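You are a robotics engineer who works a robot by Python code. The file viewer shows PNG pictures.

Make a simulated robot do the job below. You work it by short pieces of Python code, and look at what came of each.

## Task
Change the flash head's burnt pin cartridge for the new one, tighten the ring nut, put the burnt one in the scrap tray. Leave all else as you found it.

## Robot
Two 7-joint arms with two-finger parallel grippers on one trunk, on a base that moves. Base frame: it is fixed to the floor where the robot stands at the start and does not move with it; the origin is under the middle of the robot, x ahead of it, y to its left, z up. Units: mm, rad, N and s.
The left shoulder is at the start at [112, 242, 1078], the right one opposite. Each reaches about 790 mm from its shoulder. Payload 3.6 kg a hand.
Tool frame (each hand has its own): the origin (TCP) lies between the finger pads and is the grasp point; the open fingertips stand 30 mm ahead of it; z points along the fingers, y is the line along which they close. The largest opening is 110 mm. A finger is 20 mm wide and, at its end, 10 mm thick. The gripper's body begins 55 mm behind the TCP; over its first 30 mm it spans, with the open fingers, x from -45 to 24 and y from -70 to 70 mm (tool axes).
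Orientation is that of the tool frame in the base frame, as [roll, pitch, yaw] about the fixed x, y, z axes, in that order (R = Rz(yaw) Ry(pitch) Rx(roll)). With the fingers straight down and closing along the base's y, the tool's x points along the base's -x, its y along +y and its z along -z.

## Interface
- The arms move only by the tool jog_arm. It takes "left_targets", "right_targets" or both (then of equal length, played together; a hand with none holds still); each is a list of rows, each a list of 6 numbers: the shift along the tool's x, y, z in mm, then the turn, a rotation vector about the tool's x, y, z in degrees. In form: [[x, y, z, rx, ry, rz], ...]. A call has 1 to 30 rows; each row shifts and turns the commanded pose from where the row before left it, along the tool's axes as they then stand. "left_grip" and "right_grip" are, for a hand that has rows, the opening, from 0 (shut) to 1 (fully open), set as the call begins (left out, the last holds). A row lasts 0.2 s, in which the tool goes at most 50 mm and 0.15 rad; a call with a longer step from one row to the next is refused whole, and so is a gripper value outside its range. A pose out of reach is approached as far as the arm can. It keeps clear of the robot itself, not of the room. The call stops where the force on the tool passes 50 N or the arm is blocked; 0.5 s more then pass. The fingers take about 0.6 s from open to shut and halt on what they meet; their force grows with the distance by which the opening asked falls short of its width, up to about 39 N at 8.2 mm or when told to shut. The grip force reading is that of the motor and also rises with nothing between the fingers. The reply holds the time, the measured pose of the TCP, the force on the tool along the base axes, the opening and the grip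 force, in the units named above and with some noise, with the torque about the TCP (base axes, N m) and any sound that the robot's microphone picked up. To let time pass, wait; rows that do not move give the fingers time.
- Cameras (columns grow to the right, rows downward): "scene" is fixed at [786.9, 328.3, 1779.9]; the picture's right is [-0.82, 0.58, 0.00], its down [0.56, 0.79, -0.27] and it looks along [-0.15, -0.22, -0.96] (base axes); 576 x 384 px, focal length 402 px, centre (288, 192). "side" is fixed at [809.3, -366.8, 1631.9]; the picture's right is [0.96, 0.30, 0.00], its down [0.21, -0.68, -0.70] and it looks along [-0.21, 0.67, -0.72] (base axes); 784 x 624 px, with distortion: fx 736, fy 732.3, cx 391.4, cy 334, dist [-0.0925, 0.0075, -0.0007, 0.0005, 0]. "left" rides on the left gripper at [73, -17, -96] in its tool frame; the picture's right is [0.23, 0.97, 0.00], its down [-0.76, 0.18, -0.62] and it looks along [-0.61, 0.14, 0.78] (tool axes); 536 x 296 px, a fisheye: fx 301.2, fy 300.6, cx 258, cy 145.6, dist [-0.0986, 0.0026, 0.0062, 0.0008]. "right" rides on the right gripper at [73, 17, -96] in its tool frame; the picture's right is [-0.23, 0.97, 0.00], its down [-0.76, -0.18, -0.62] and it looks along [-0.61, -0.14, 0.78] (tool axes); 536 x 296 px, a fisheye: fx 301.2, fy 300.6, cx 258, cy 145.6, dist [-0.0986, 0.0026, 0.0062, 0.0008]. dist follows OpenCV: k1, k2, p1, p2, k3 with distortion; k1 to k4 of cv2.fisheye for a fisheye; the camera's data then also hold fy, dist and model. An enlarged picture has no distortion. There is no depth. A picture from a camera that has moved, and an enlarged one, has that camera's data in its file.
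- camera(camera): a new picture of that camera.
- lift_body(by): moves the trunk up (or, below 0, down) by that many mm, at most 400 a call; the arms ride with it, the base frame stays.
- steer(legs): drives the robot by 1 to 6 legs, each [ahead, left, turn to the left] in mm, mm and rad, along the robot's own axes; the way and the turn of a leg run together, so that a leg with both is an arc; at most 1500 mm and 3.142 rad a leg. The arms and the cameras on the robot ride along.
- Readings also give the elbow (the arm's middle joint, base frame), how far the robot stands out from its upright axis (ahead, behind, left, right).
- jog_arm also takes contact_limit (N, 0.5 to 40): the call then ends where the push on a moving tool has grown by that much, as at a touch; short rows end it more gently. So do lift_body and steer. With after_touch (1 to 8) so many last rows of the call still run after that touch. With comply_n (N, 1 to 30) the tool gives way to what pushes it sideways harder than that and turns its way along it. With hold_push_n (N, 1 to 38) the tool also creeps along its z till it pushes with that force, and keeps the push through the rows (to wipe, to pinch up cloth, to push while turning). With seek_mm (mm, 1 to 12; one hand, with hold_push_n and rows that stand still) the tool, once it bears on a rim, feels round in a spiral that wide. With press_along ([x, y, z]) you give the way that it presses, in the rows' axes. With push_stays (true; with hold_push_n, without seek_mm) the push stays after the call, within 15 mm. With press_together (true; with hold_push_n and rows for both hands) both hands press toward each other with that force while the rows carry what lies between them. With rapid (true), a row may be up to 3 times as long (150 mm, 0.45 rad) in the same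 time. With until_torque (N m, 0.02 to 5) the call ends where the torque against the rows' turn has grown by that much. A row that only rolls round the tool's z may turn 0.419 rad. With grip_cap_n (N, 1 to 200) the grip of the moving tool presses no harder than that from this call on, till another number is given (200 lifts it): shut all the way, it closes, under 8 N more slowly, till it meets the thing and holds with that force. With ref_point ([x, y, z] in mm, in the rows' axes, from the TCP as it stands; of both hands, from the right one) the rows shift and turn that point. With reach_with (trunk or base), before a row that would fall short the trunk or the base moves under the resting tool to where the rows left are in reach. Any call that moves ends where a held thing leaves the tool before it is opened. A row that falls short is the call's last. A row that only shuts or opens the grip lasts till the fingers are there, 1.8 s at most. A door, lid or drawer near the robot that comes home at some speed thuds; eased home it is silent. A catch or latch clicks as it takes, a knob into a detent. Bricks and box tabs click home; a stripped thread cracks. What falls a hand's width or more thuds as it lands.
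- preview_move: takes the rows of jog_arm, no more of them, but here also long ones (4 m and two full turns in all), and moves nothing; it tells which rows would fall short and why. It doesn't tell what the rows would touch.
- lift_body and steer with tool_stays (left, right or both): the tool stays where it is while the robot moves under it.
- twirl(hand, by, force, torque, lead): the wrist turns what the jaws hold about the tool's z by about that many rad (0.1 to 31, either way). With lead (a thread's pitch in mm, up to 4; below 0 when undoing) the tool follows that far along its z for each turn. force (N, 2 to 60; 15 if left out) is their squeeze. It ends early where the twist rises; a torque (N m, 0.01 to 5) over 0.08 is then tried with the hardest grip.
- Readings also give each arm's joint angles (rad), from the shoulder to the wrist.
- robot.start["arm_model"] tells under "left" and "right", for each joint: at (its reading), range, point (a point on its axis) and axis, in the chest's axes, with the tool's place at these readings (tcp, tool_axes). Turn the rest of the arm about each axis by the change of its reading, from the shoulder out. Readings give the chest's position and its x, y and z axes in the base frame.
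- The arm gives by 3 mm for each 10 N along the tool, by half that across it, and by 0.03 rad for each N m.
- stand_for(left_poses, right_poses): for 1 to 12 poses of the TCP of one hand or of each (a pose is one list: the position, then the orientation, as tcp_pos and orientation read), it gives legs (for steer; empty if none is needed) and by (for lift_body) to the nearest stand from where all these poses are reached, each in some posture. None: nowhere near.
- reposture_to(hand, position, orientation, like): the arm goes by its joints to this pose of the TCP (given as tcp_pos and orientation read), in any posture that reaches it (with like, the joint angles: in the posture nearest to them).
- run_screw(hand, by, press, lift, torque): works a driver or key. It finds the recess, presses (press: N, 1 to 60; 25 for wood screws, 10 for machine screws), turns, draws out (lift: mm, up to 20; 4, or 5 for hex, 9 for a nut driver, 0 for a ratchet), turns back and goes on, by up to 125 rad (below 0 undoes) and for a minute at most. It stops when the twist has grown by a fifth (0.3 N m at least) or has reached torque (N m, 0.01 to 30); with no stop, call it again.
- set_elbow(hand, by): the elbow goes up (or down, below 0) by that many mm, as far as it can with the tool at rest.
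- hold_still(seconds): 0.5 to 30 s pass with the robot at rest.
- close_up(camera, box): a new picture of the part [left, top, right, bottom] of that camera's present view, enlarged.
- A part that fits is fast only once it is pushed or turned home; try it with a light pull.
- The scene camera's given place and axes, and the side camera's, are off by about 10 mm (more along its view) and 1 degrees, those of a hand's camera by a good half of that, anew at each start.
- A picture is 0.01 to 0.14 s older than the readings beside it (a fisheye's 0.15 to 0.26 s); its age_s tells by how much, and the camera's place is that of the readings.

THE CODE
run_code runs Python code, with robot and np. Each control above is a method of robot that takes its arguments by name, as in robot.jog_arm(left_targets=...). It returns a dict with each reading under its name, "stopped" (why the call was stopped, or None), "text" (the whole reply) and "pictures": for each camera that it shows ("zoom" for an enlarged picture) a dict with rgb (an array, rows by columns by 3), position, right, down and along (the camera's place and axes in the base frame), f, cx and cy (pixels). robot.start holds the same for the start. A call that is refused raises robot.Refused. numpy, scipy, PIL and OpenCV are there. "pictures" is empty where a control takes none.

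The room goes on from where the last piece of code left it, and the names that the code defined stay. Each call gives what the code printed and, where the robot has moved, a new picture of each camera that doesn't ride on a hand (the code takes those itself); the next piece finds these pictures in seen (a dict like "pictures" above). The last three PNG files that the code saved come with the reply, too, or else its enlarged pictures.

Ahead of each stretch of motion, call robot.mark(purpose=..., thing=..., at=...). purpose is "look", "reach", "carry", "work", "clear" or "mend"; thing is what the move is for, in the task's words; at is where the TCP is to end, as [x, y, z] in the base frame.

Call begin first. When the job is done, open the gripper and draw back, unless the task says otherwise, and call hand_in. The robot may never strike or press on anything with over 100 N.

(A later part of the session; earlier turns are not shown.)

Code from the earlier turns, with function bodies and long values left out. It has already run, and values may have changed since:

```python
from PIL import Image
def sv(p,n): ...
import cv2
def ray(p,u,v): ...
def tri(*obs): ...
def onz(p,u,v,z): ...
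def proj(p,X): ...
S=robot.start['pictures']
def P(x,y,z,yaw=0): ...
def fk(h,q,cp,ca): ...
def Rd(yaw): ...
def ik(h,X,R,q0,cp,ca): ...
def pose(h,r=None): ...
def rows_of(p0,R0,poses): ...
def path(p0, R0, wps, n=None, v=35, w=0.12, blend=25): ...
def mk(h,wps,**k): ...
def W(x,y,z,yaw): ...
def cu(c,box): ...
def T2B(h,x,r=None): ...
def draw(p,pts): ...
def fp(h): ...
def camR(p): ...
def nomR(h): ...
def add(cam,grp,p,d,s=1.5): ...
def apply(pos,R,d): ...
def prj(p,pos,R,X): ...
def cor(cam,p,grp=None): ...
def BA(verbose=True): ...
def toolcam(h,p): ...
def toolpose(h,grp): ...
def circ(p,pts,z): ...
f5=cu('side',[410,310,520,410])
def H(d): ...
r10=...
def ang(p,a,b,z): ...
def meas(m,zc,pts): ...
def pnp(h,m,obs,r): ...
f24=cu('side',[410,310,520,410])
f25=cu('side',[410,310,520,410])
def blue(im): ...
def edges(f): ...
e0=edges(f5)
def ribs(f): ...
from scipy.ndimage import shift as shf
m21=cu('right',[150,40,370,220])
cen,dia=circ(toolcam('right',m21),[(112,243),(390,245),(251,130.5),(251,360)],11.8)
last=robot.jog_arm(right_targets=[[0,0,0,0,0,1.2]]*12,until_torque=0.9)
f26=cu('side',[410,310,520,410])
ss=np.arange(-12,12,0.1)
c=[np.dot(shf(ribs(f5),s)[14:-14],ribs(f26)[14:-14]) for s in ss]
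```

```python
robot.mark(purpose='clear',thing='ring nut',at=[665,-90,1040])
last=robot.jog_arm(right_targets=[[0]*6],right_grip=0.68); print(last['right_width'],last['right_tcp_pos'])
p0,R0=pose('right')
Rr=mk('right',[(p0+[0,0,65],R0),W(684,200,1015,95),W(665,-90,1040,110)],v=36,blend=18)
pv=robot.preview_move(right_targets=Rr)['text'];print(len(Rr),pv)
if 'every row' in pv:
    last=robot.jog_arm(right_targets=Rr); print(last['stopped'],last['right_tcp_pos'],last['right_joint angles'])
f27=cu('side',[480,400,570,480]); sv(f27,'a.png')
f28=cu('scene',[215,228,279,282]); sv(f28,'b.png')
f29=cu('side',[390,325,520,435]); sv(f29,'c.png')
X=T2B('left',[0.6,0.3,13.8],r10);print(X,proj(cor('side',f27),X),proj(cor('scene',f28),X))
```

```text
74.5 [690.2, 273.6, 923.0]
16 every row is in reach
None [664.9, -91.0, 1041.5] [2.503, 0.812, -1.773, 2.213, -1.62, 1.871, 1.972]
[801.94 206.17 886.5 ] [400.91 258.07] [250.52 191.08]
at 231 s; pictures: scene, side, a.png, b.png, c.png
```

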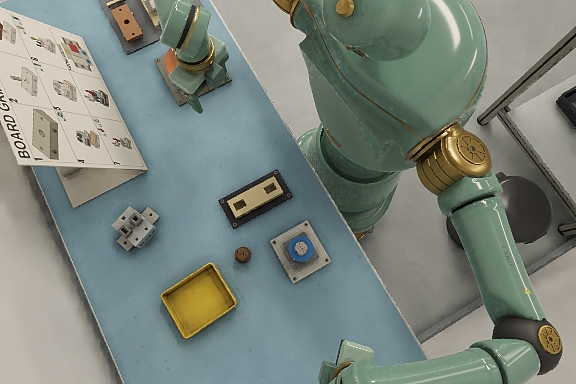

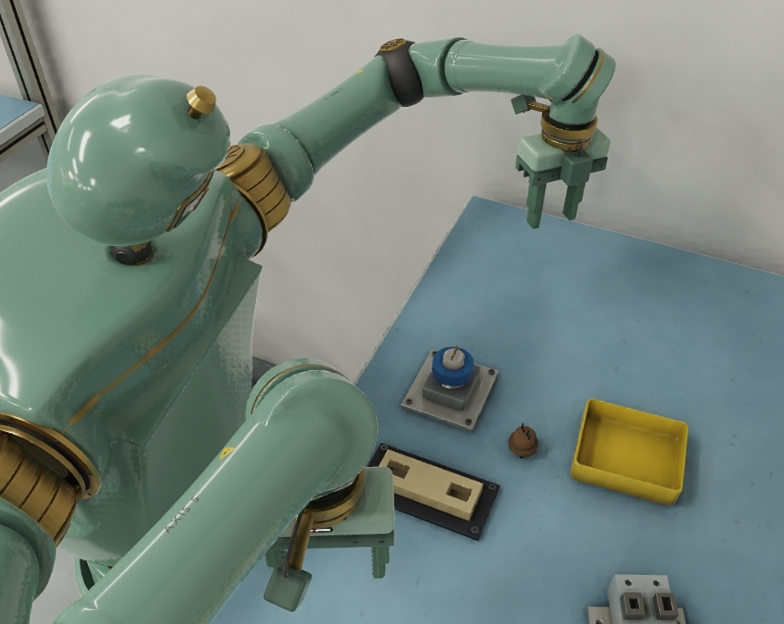

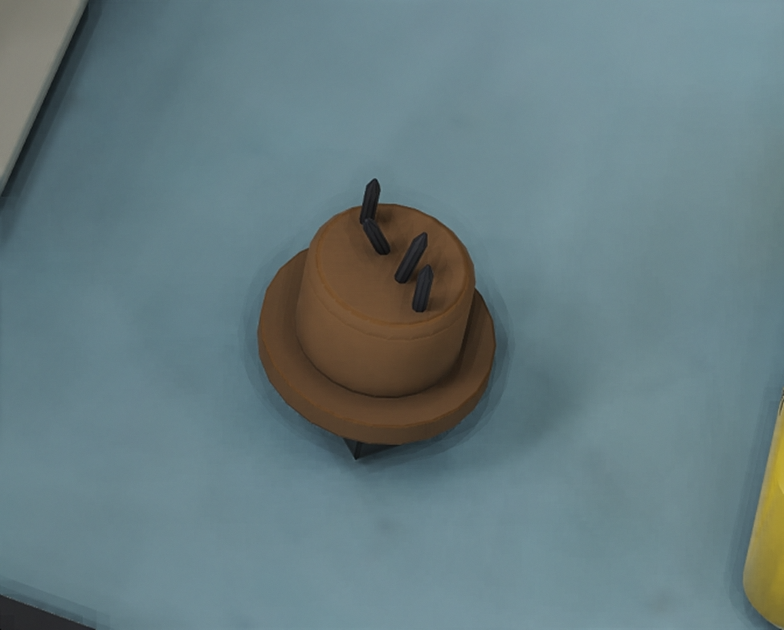

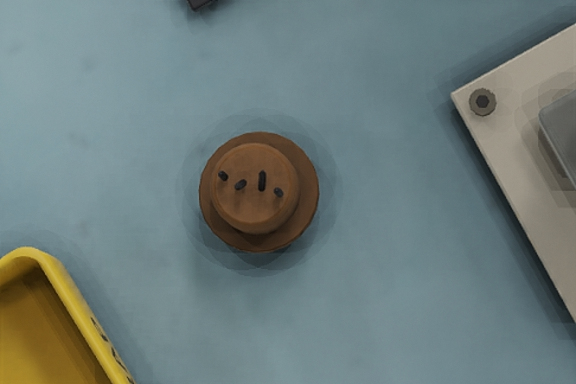

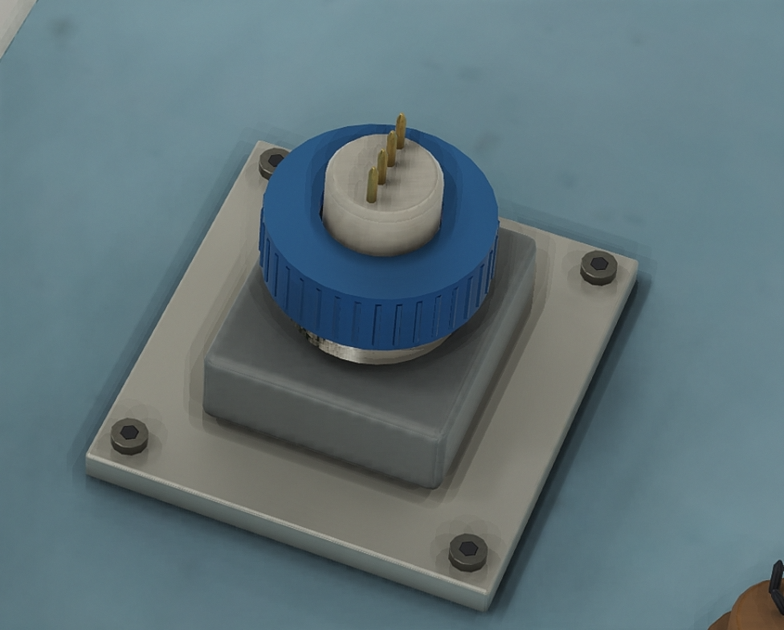

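```python
Xb,e=tri((cor('side',f27),394,265),(cor('scene',f28),253,186));print(Xb,e)
gx,gy,gz=Xb[0]+0.7,Xb[1]-0.2,Xb[2]+14.6
Lr=mk('left',[W(798,240,975,-52),W(gx,gy,950,-52),W(gx,gy,gz,-52)],v=32,blend=18)
Lr=Lr[:-1]+[list(np.array(Lr[-1])*0.7),list(np.array(Lr[-1])*0.3)]
print(len(Lr),robot.preview_move(left_targets=Lr)['text'])
robot.mark(purpose='reach',thing='burnt pin cartridge',at=[float(gx),float(gy),float(gz)])
last=robot.jog_arm(left_targets=Lr); print(last['stopped'],last['left_tcp_pos'],last['left_orientation'],last['left_wrist_force'])
m22=cu('left',[160,20,360,190]); Image.fromarray(m22['rgb']).resize((1072,1072),Image.LANCZOS).save('b.png')
```

```text
[800.81 205.21 885.54] [0.4, 0.4]
16 every row is in reach
None [800.2, 204.1, 899.6] [3.139, 0.001, 2.238] [0.5, -0.1, -0.1]
at 235 s; pictures: scene, side, b.png
```

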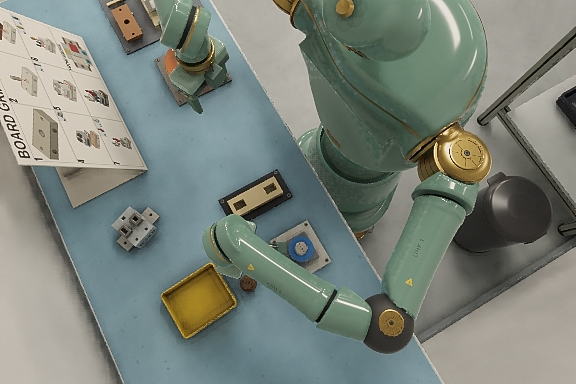

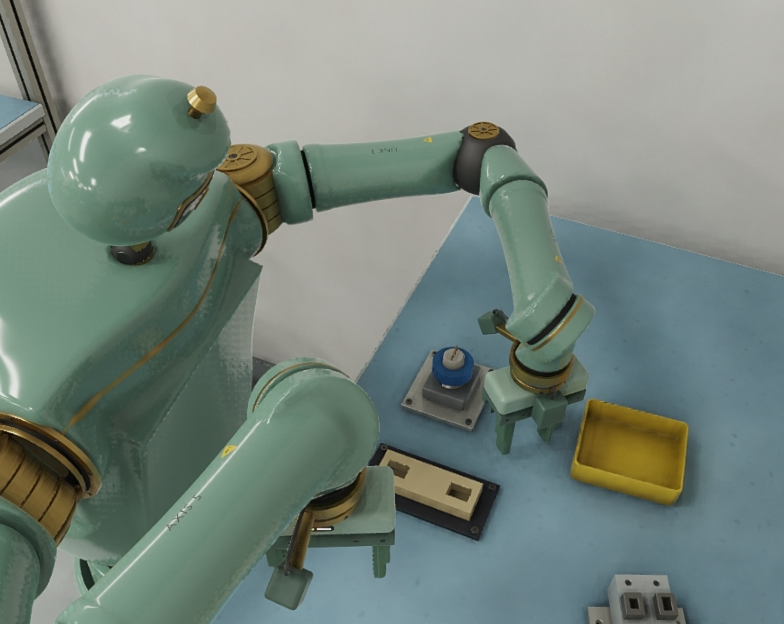

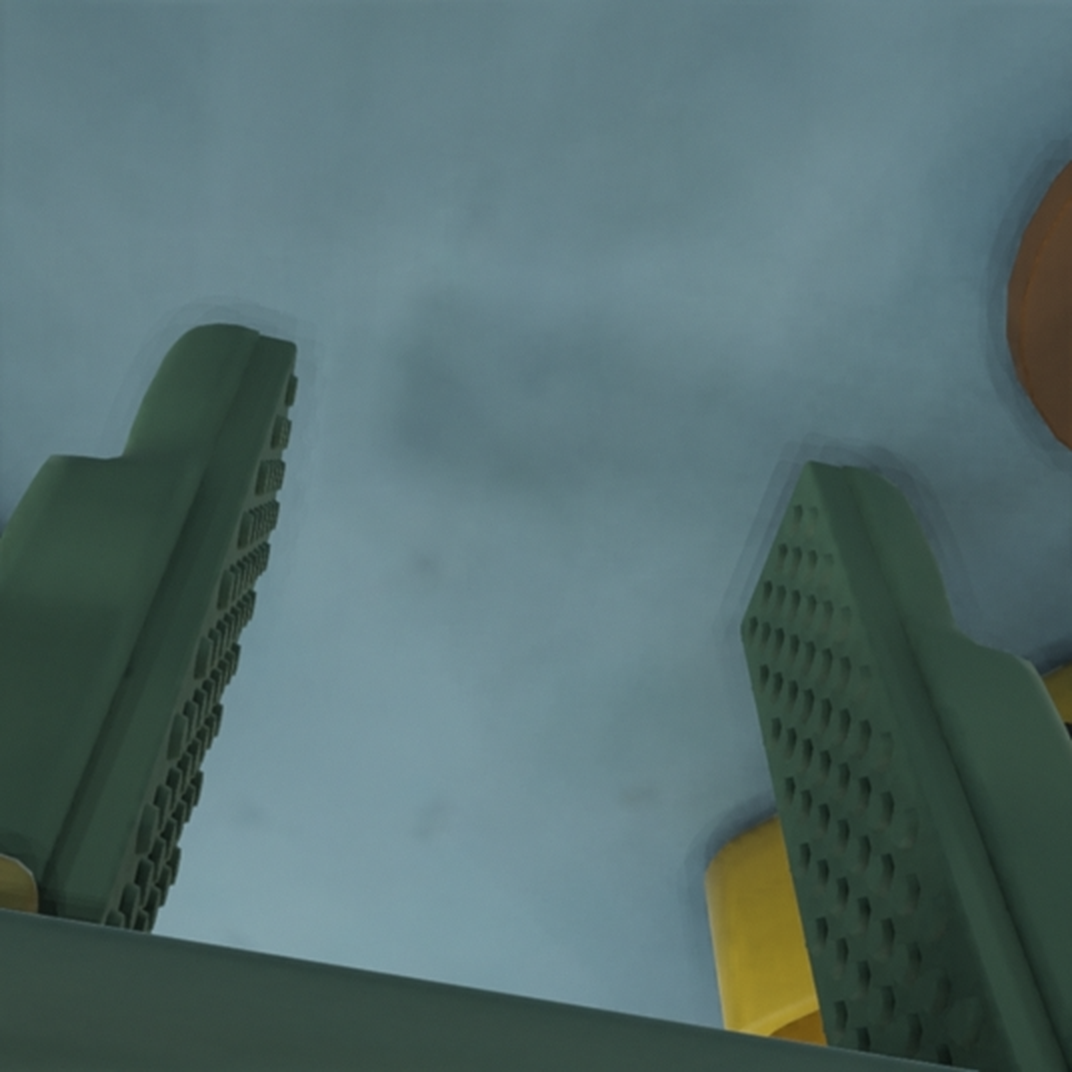

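```python
print(last['text']); r23=last
f30=cu('scene',[216,253,280,317]); sv(f30,'a.png')
m23=cu('left',[310,0,470,150]); Image.fromarray(m23['rgb']).resize((1072,1072),Image.LANCZOS).save('b.png')
h23=robot.camera(camera='left')['pictures']['left']; Image.fromarray(h23['rgb']).resize((1072,592),Image.LANCZOS).save('c.png')
```

```text
t: 234.5
left_tcp_pos: [800.2, 204.1, 899.6]
left_orientation: [3.139, 0.001, 2.238]
left_wrist_force: [0.5, -0.1, -0.1]
left_ft_torque: [-0.03, 0.01, 0.0]
left_width: 46.4
left_grasp_force: 0.1
left_joint angles: [1.897, 0.553, -1.634, 1.761, 2.211, -1.859, 0.89]
left_elbow: [671.3, 464.4, 1099.1]
right_tcp_pos: [665.2, -90.8, 1041.5]
right_orientation: [3.141, 0.002, -1.224]
right_wrist_force: [0.2, 0.1, 0.6]
right_ft_torque: [0.0, 0.02, -0.03]
right_width: 74.5
right_grasp_force: 0.1
right_joint angles: [2.503, 0.81, -1.773, 2.211, -1.62, 1.871, 1.974]
right_elbow: [576.5, -365.6, 1225.2]
left joints allow a turn about the tool's z of: [4.363, -2.793]
trunk travel left (down, up): [-200.0, 564.0]
robot x, y, heading: [276.1, 79.1, -0.002]
stands out: [581.0, 326.0, 444.0, 515.0]
chest position: [369.6, 82.7, 1085.4]
chest axes: [[0.9674, -0.001, -0.2532], [0.001, 1.0, 0.0], [0.2532, -0.0002, 0.9674]]
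at 235 s; pictures: a.png, b.png, c.png
```

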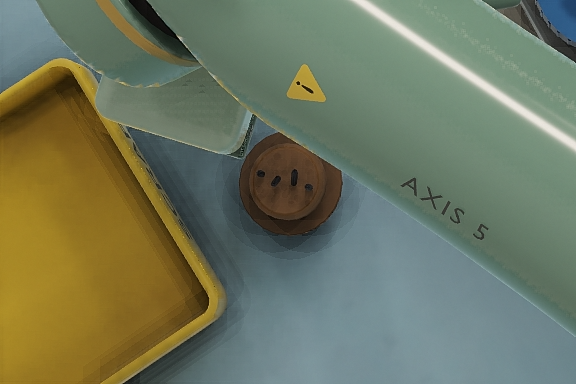

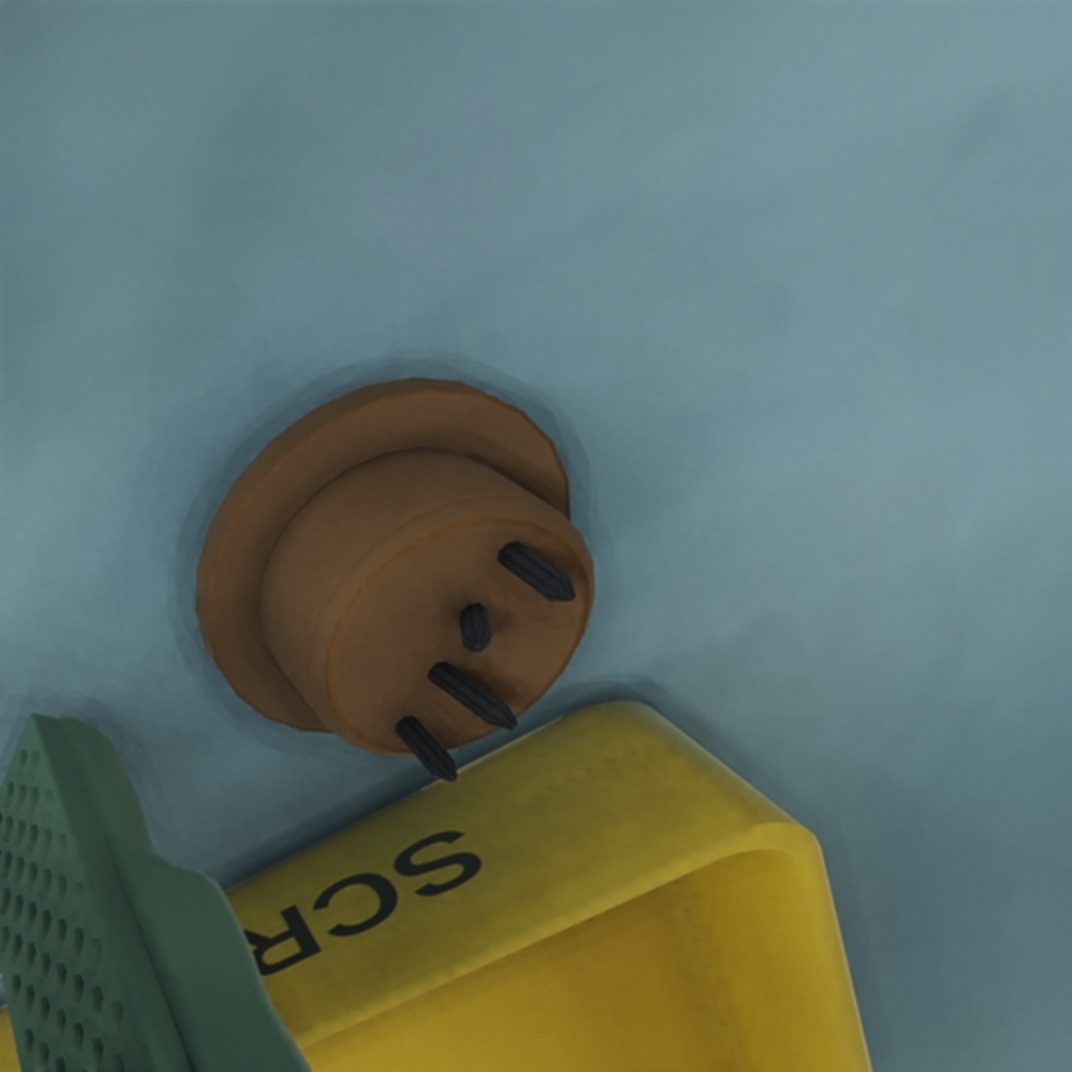

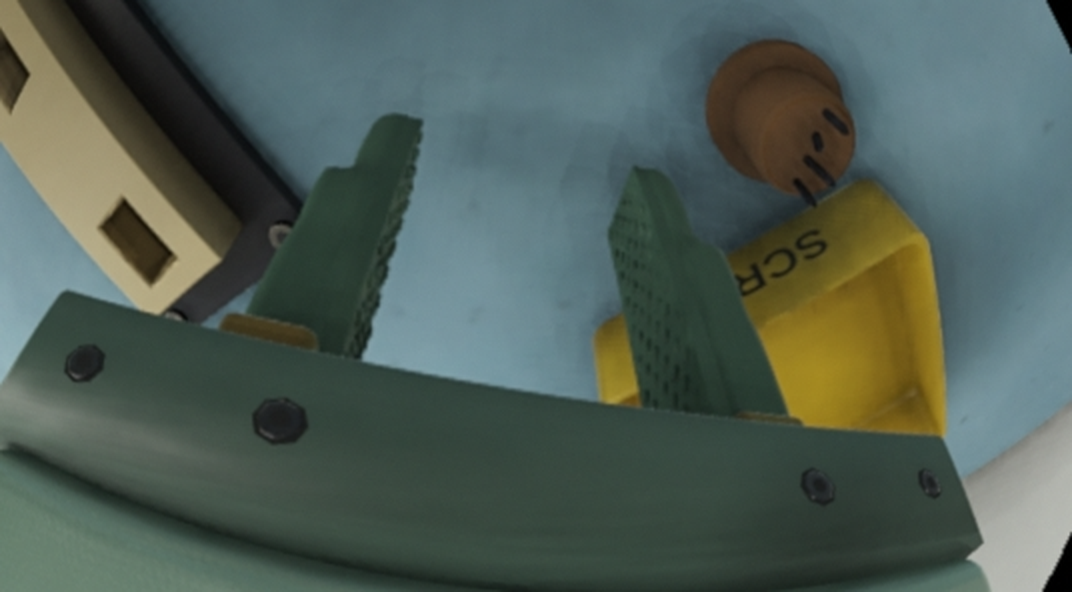

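```python
Xb,e=tri((cor('left',m23),229.5,320),(cor('scene',f30),286,180));print(Xb,e,onz(cor('scene',f30),286,180,885.5),onz(cor('left',m23),229.5,320,885.5))
Xb=(onz(cor('scene',f30),286,180,885.5)+onz(cor('left',m23),229.5,320,885.5))/2
print('tray wall',onz(cor('scene',f30),218,290,879),onz(cor('scene',f30),95,78,879))
p0,R0=pose('left')
Lr=mk('left',[(p0+[0,0,46],R0),W(Xb[0]+0.7,Xb[1],946,-18)],v=22,blend=12)+[[0]*6]
robot.mark(purpose='mend',thing='burnt pin cartridge',at=[float(Xb[0]),float(Xb[1]),946])
last=robot.jog_arm(left_targets=Lr); print(len(Lr),last['stopped'],last['left_tcp_pos'],last['left_orientation'],last['left_wrist_force'])
m24=cu('left',[170,0,350,150]); Image.fromarray(m24['rgb']).resize((1072,1072),Image.LANCZOS).save('b.png')
```

```text
[825.11 264.54 883.97] [0.9, 0.9] [825.38 263.85 885.5 ] [823.65 265.01 885.5 ]
tray wall [867.34 281.09 879.  ] [862.2  192.13 879.  ]
11 None [825.3, 266.2, 947.2] [-3.139, 0.0, 2.825] [-0.1, -0.4, 0.2]
at 237 s; pictures: scene, side, b.png
```

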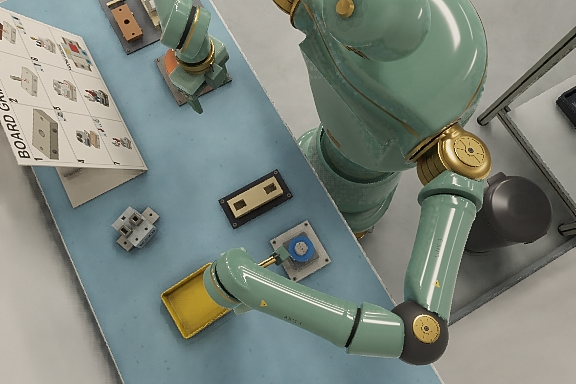

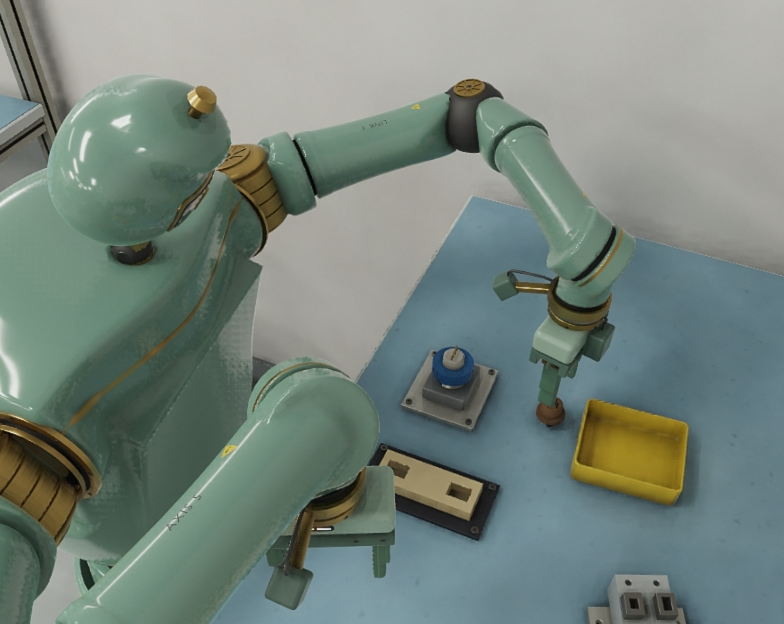

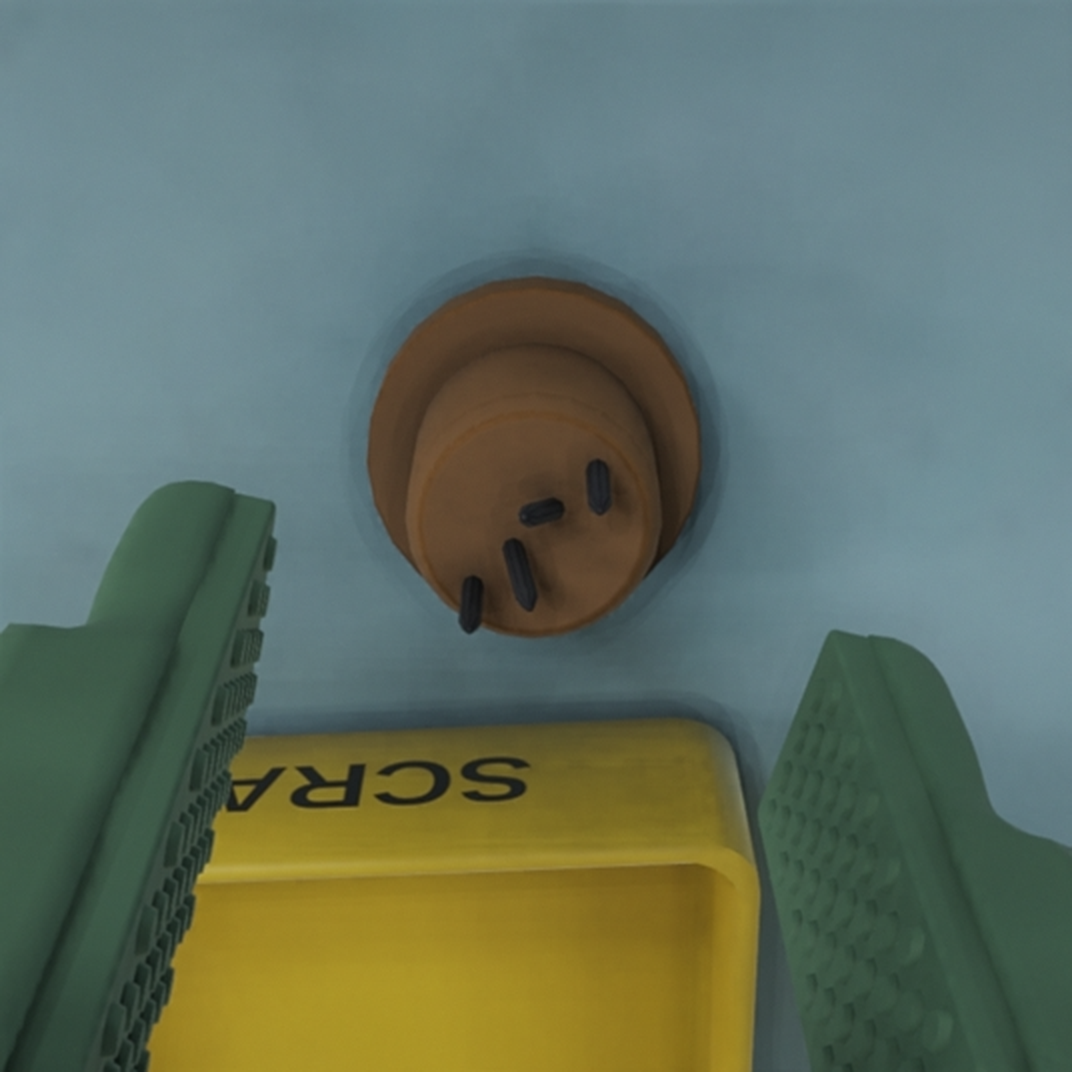

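```python
cen,dia=circ(toolcam('left',m24),[(209.5,262),(325,263),(267,205.5),(267,316.5)],61.3);print(cen,dia)
dx,dy=float(cen[0])-0.3,float(cen[1])
robot.mark(purpose='reach',thing='burnt pin cartridge',at=[825,264.5,900])
last=robot.jog_arm(left_targets=[[dx*.4,dy*.4,13,0,0,0],[dx*.5,dy*.5,18,0,0,0],[dx*.1,dy*.1,11,0,0,0],[0,0,4.5,0,0,0]])
print(last['stopped'],last['left_tcp_pos'],last['left_wrist_force'])
m25=cu('left',[160,20,360,190]); px=m25['rgb'][270:290,215:235].mean((0,1)); print(px)
if px[0]>px[2]*1.3:
    last=robot.jog_arm(left_targets=[[0]*6],left_grip=0,grip_cap_n=30); r24=last
    print(last['stopped'],last['left_tcp_pos'],last['left_width'],last['left_grasp_force'],last['left_mean force'])
m25=cu('left',[160,20,360,190]); Image.fromarray(m25['rgb']).resize((1072,1072),Image.LANCZOS).save('b.png')
```

```text
[-0.16  0.1 ] 24.13484464827202
None [826.1, 264.3, 899.0] [-0.4, -0.5, 0.3]
[82.31 62.02 42.97]
None [826.1, 264.9, 898.9] 25.1 26.3 [0.14, -0.16, 0.73]
at 239 s; pictures: scene, side, b.png
```

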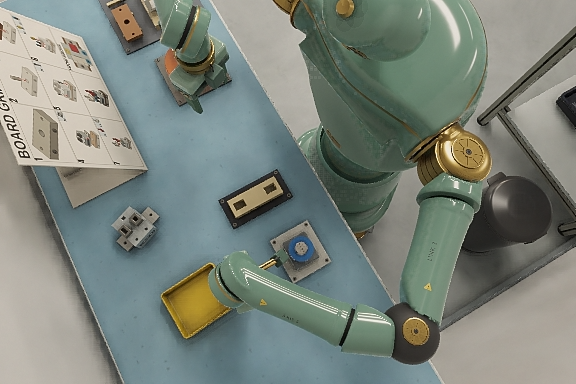

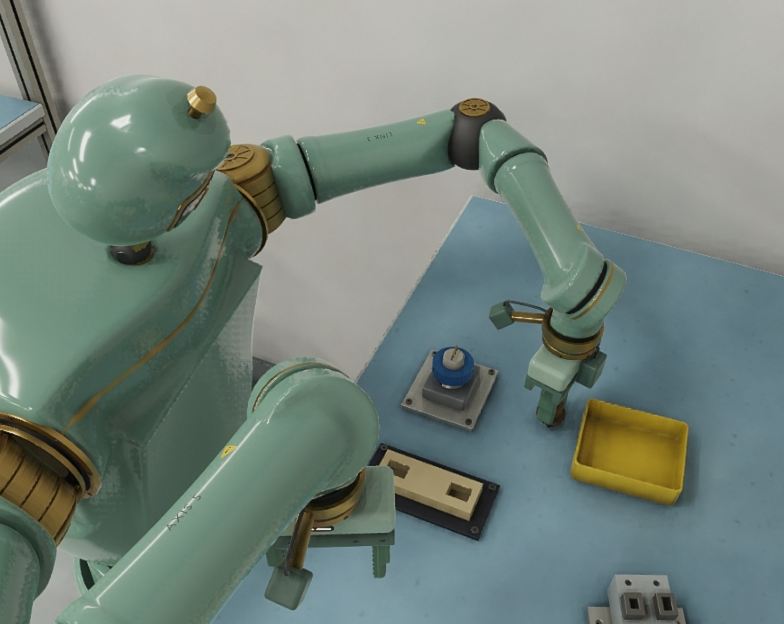

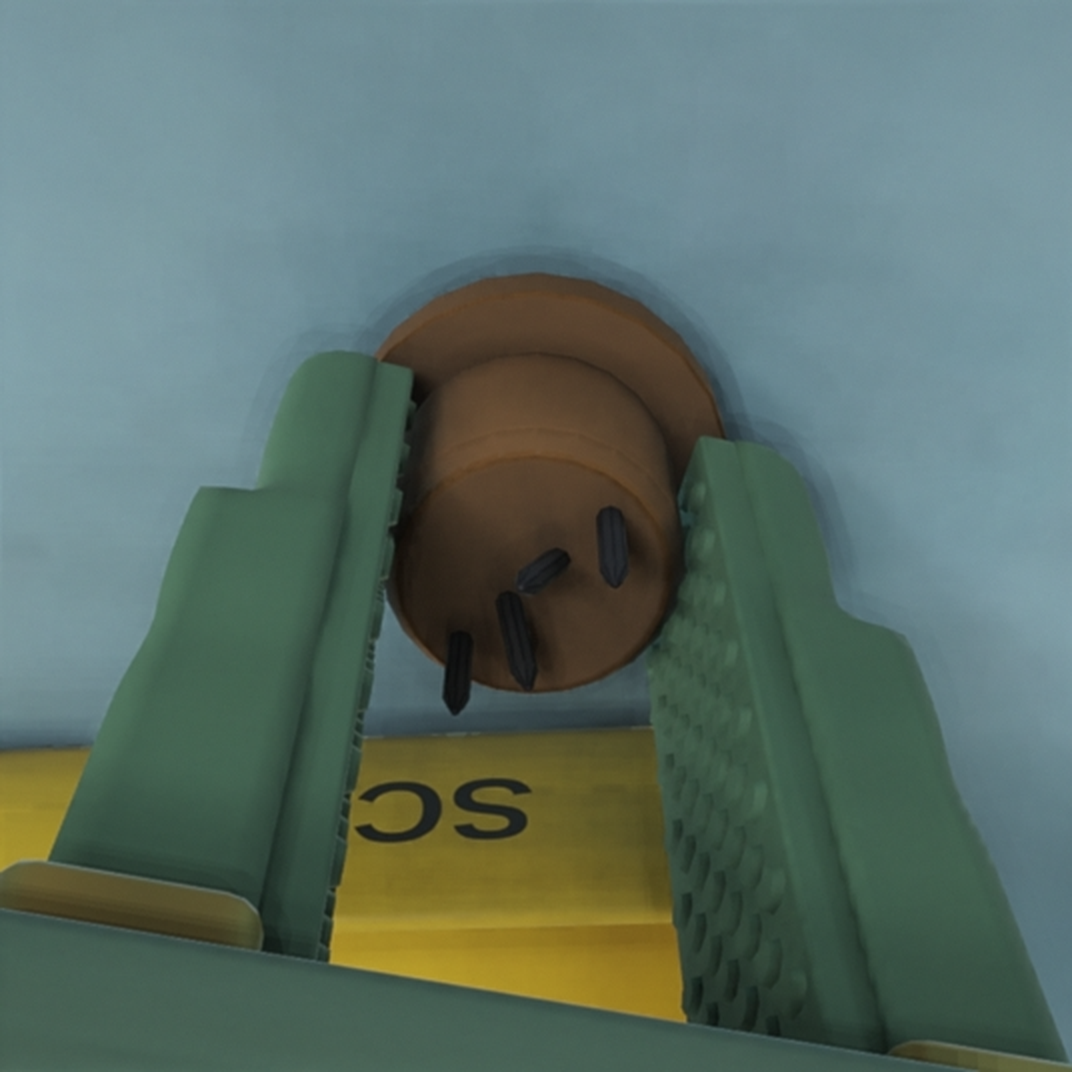

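```python
p0,R0=pose('left')
Lr=mk('left',[(p0+[0,0,54],R0),W(920,232,953,-22),W(920,232,913,-22)],v=24,blend=14)
pv=robot.preview_move(left_targets=Lr+[[0,0,14,0,0,0]])['text'];print(len(Lr),pv)
if 'every row' in pv:
    robot.mark(purpose='carry',thing='burnt pin cartridge',at=[920,232,902])
    last=robot.jog_arm(left_targets=Lr); print(last['stopped'],last['left_tcp_pos'],last['left_wrist_force'])
    if last['stopped'] is None:
        last=robot.jog_arm(left_targets=[[0,0,3,0,0,0],[0,0,2,0,0,0]]+[[0,0,1.5,0,0,0]]*8,contact_limit=3)
        print(last['stopped'],last['left_tcp_pos'],last['left_wrist_force'],last['left_width'])
m26=cu('left',[110,0,420,230]); Image.fromarray(m26['rgb']).resize((1072,1072),Image.LANCZOS).save('b.png')
f31=cu('side',[555,375,715,515]); sv(f31,'a.png')
```

```text
11 every row is in reach
None [919.6, 230.6, 914.4] [0.7, 0.2, 0.5]
stopped in row 7 (left hand): the force on the tool changed by as much as was asked; the commanded pose now lies on the row's line, as far along as the tool got [919.4, 232.9, 903.4] [-0.3, 0.1, 0.1] 25.1
at 244 s; pictures: scene, side, b.png, a.png
```

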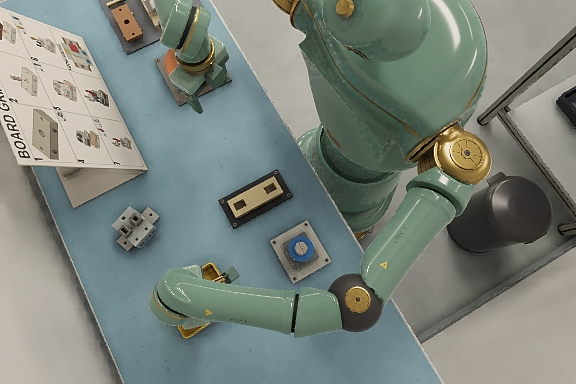

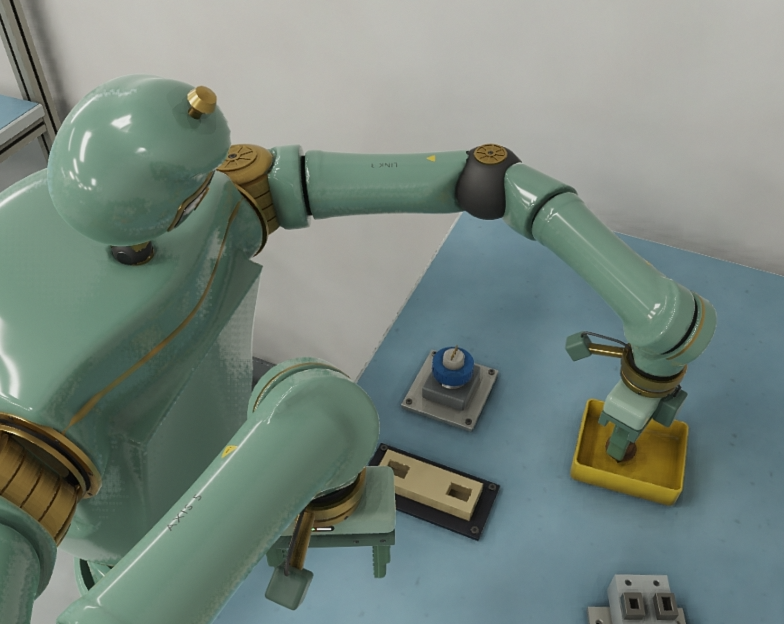

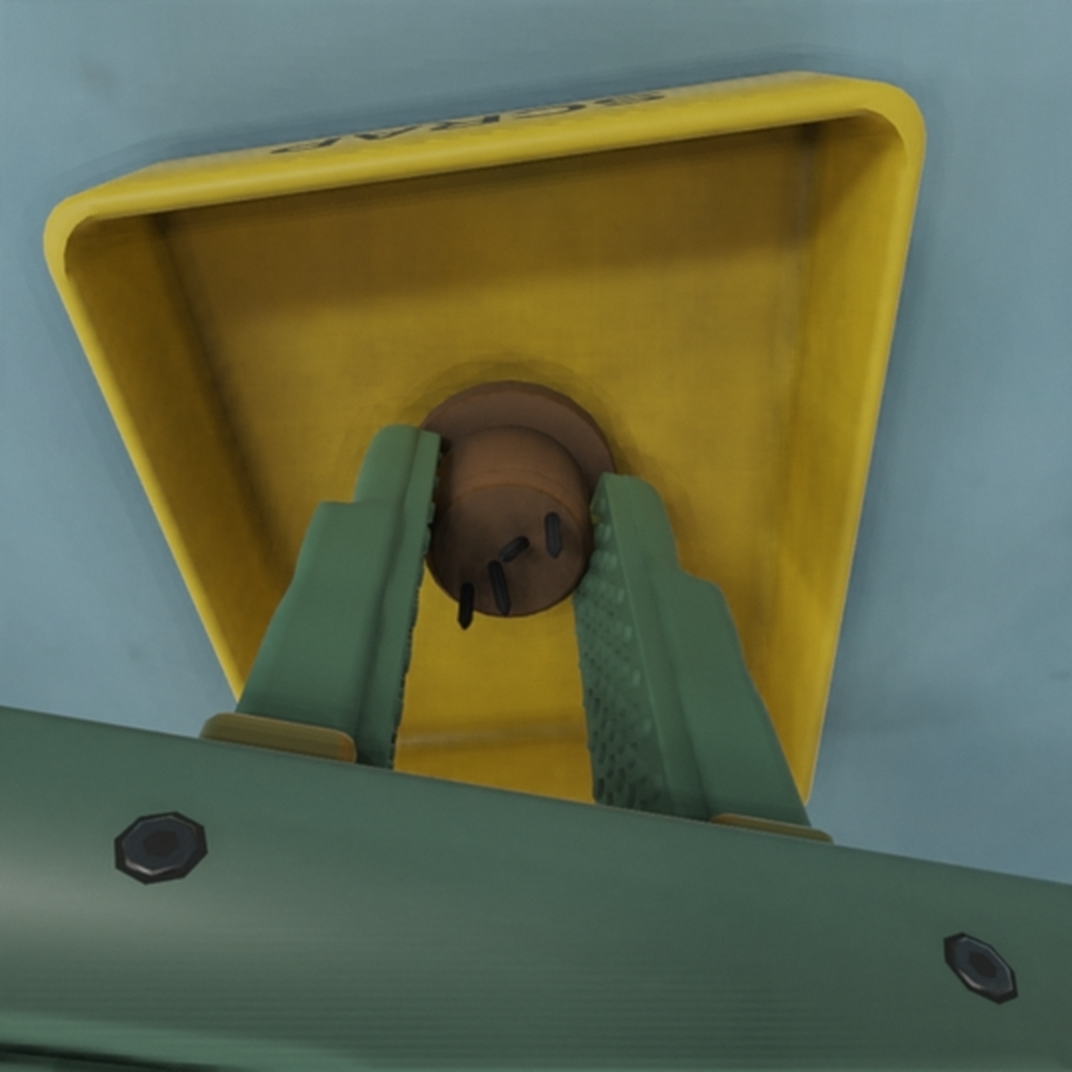

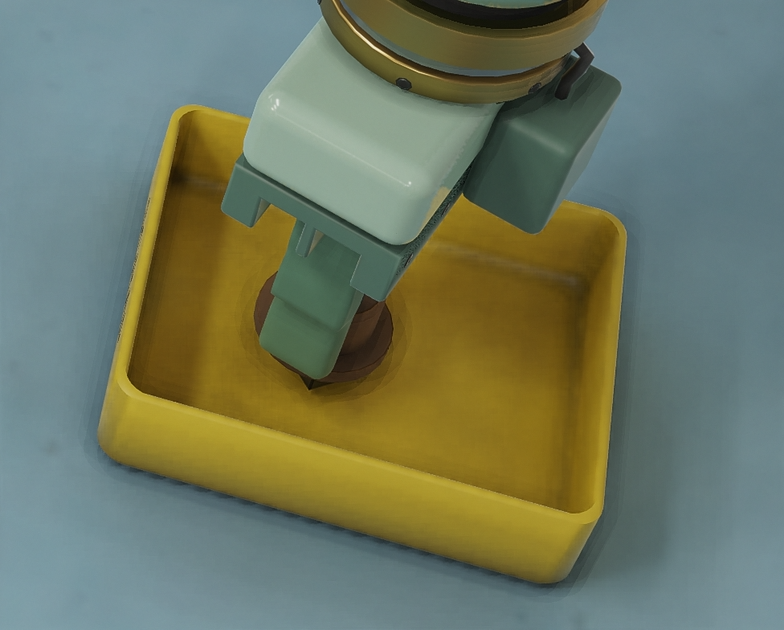

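```python
robot.mark(purpose='clear',thing='burnt pin cartridge',at=[790,440,1040])
last=robot.jog_arm(left_targets=[[0]*6],left_grip=0.42); print(last['left_width'])
p0,R0=pose('left')
Lr=mk('left',[(p0+[0,0,65],R0),W(790,440,1040,-20)],v=32,blend=18)
pv=robot.preview_move(left_targets=Lr)['text'];print(len(Lr),pv)
last=robot.jog_arm(left_targets=Lr); print(last['text'])
f32=cu('side',[555,375,715,515]); sv(f32,'a.png')
f33=cu('side',[390,325,520,435]); sv(f33,'b.png')
f34=cu('side',[410,310,520,410]); print('nut edge vs start px',(edges(f34)-e0).mean())
c=[np.dot(shf(ribs(f5),s)[14:-14],ribs(f34)[14:-14]) for s in ss];print('rib shift px',ss[np.argmax(c)].round(2))
sc=robot.camera(camera='scene')['pictures']['scene']
Image.fromarray(np.hstack([S['scene']['rgb'][:,:400],sc['rgb'][:,:400]])).resize((1600,768),Image.LANCZOS).save('c.png')
```

```text
46.3
14 every row is in reach
t: 247.7
left_tcp_pos: [789.3, 440.2, 1041.6]
left_orientation: [-3.137, -0.003, 2.794]
left_wrist_force: [0.9, -0.1, 1.3]
left_ft_torque: [-0.02, 0.0, -0.04]
left_width: 46.3
left_grasp_force: 0.1
left_joint angles: [2.314, 1.063, -1.744, 1.682, 2.653, -2.258, 1.098]
left_elbow: [546.0, 582.5, 1157.9]
right_tcp_pos: [665.1, -90.7, 1041.6]
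right_orientation: [3.141, 0.002, -1.224]
right_wrist_force: [0.0, 0.5, -0.4]
right_ft_torque: [-0.01, 0.01, 0.01]
right_width: 74.5
right_grasp_force: 0.0
right_joint angles: [2.503, 0.81, -1.773, 2.211, -1.62, 1.871, 1.974]
right_elbow: [576.5, -365.6, 1225.2]
left joints allow a turn about the tool's z of: [4.538, -2.269]
trunk travel left (down, up): [-199.0, 564.0]
robot x, y, heading: [276.1, 79.1, -0.002]
stands out: [561.0, 326.0, 569.0, 515.0]
chest position: [369.5, 82.8, 1085.4]
chest axes: [[0.9674, -0.001, -0.2531], [0.001, 1.0, -0.0001], [0.2531, -0.0002, 0.9674]]
nut edge vs start px 0.26409247543284664
rib shift px -0.6
at 248 s; pictures: scene, side, a.png, b.png, c.png
```

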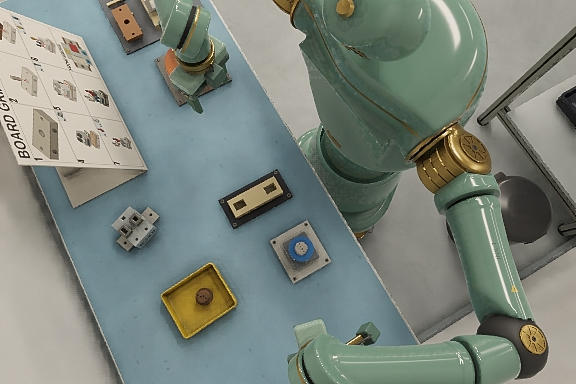

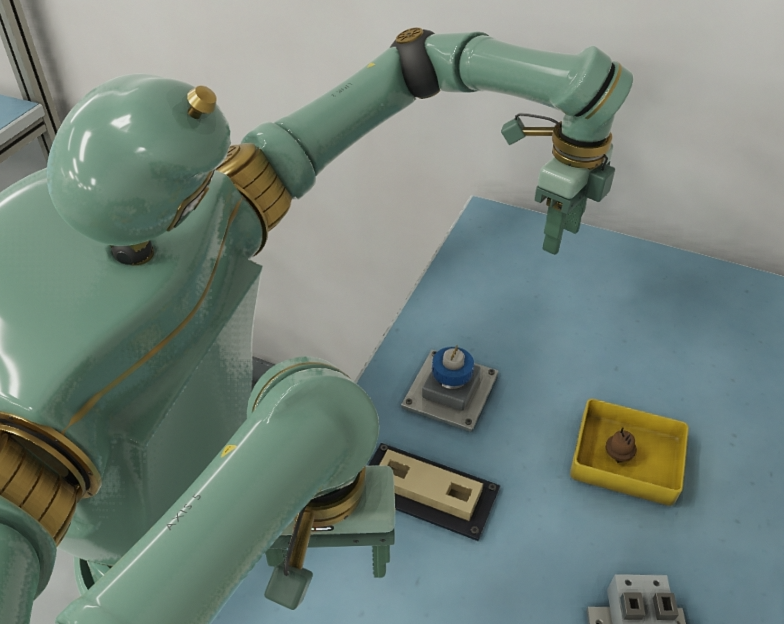

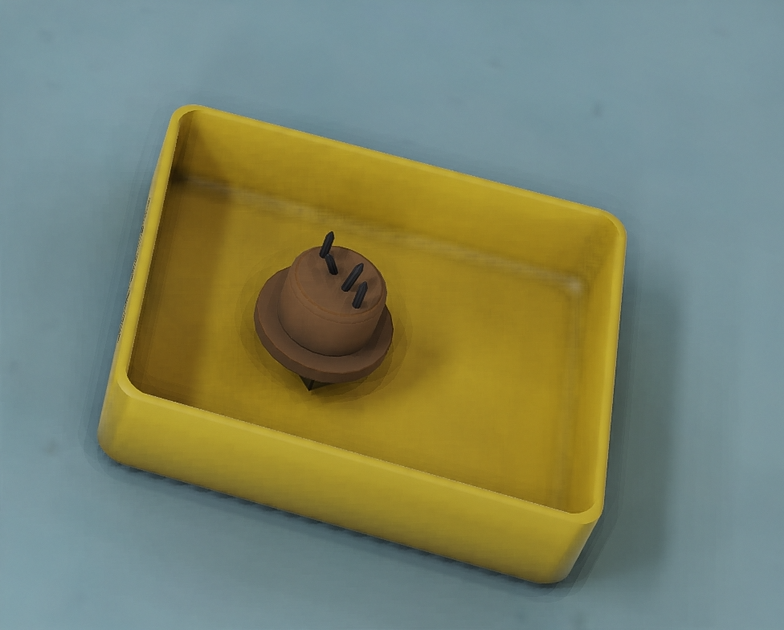

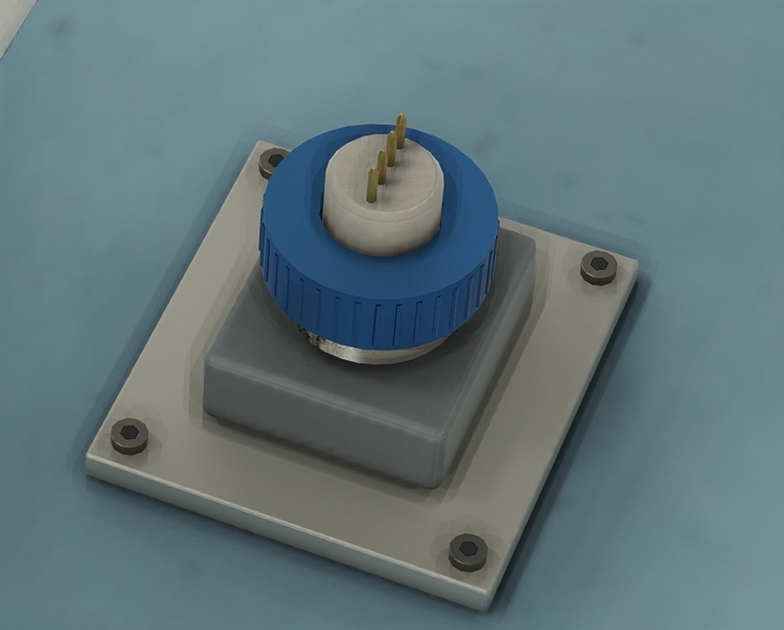

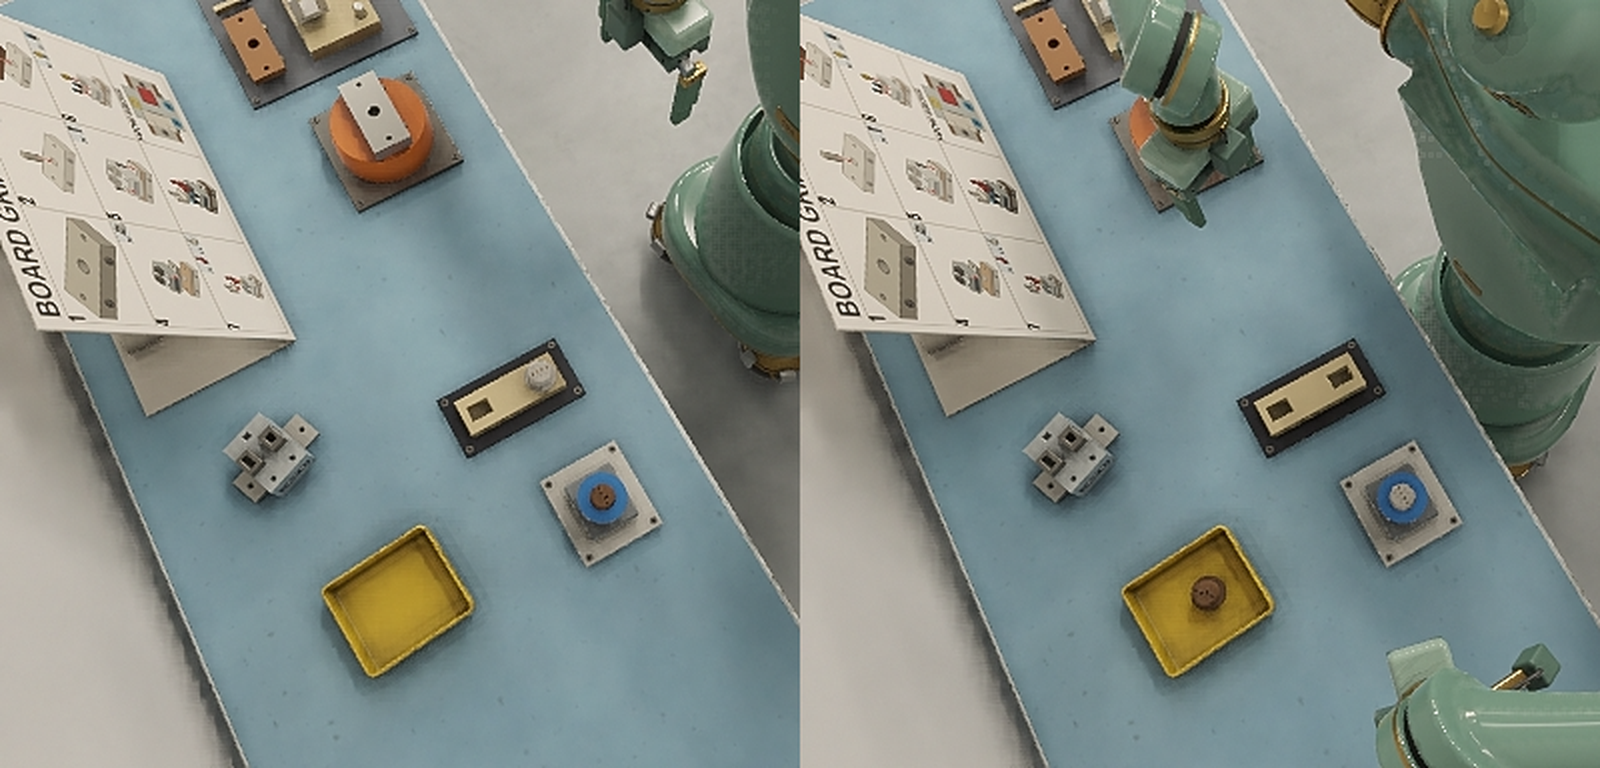

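Request:
hand_in()

```text
Handed in.
```

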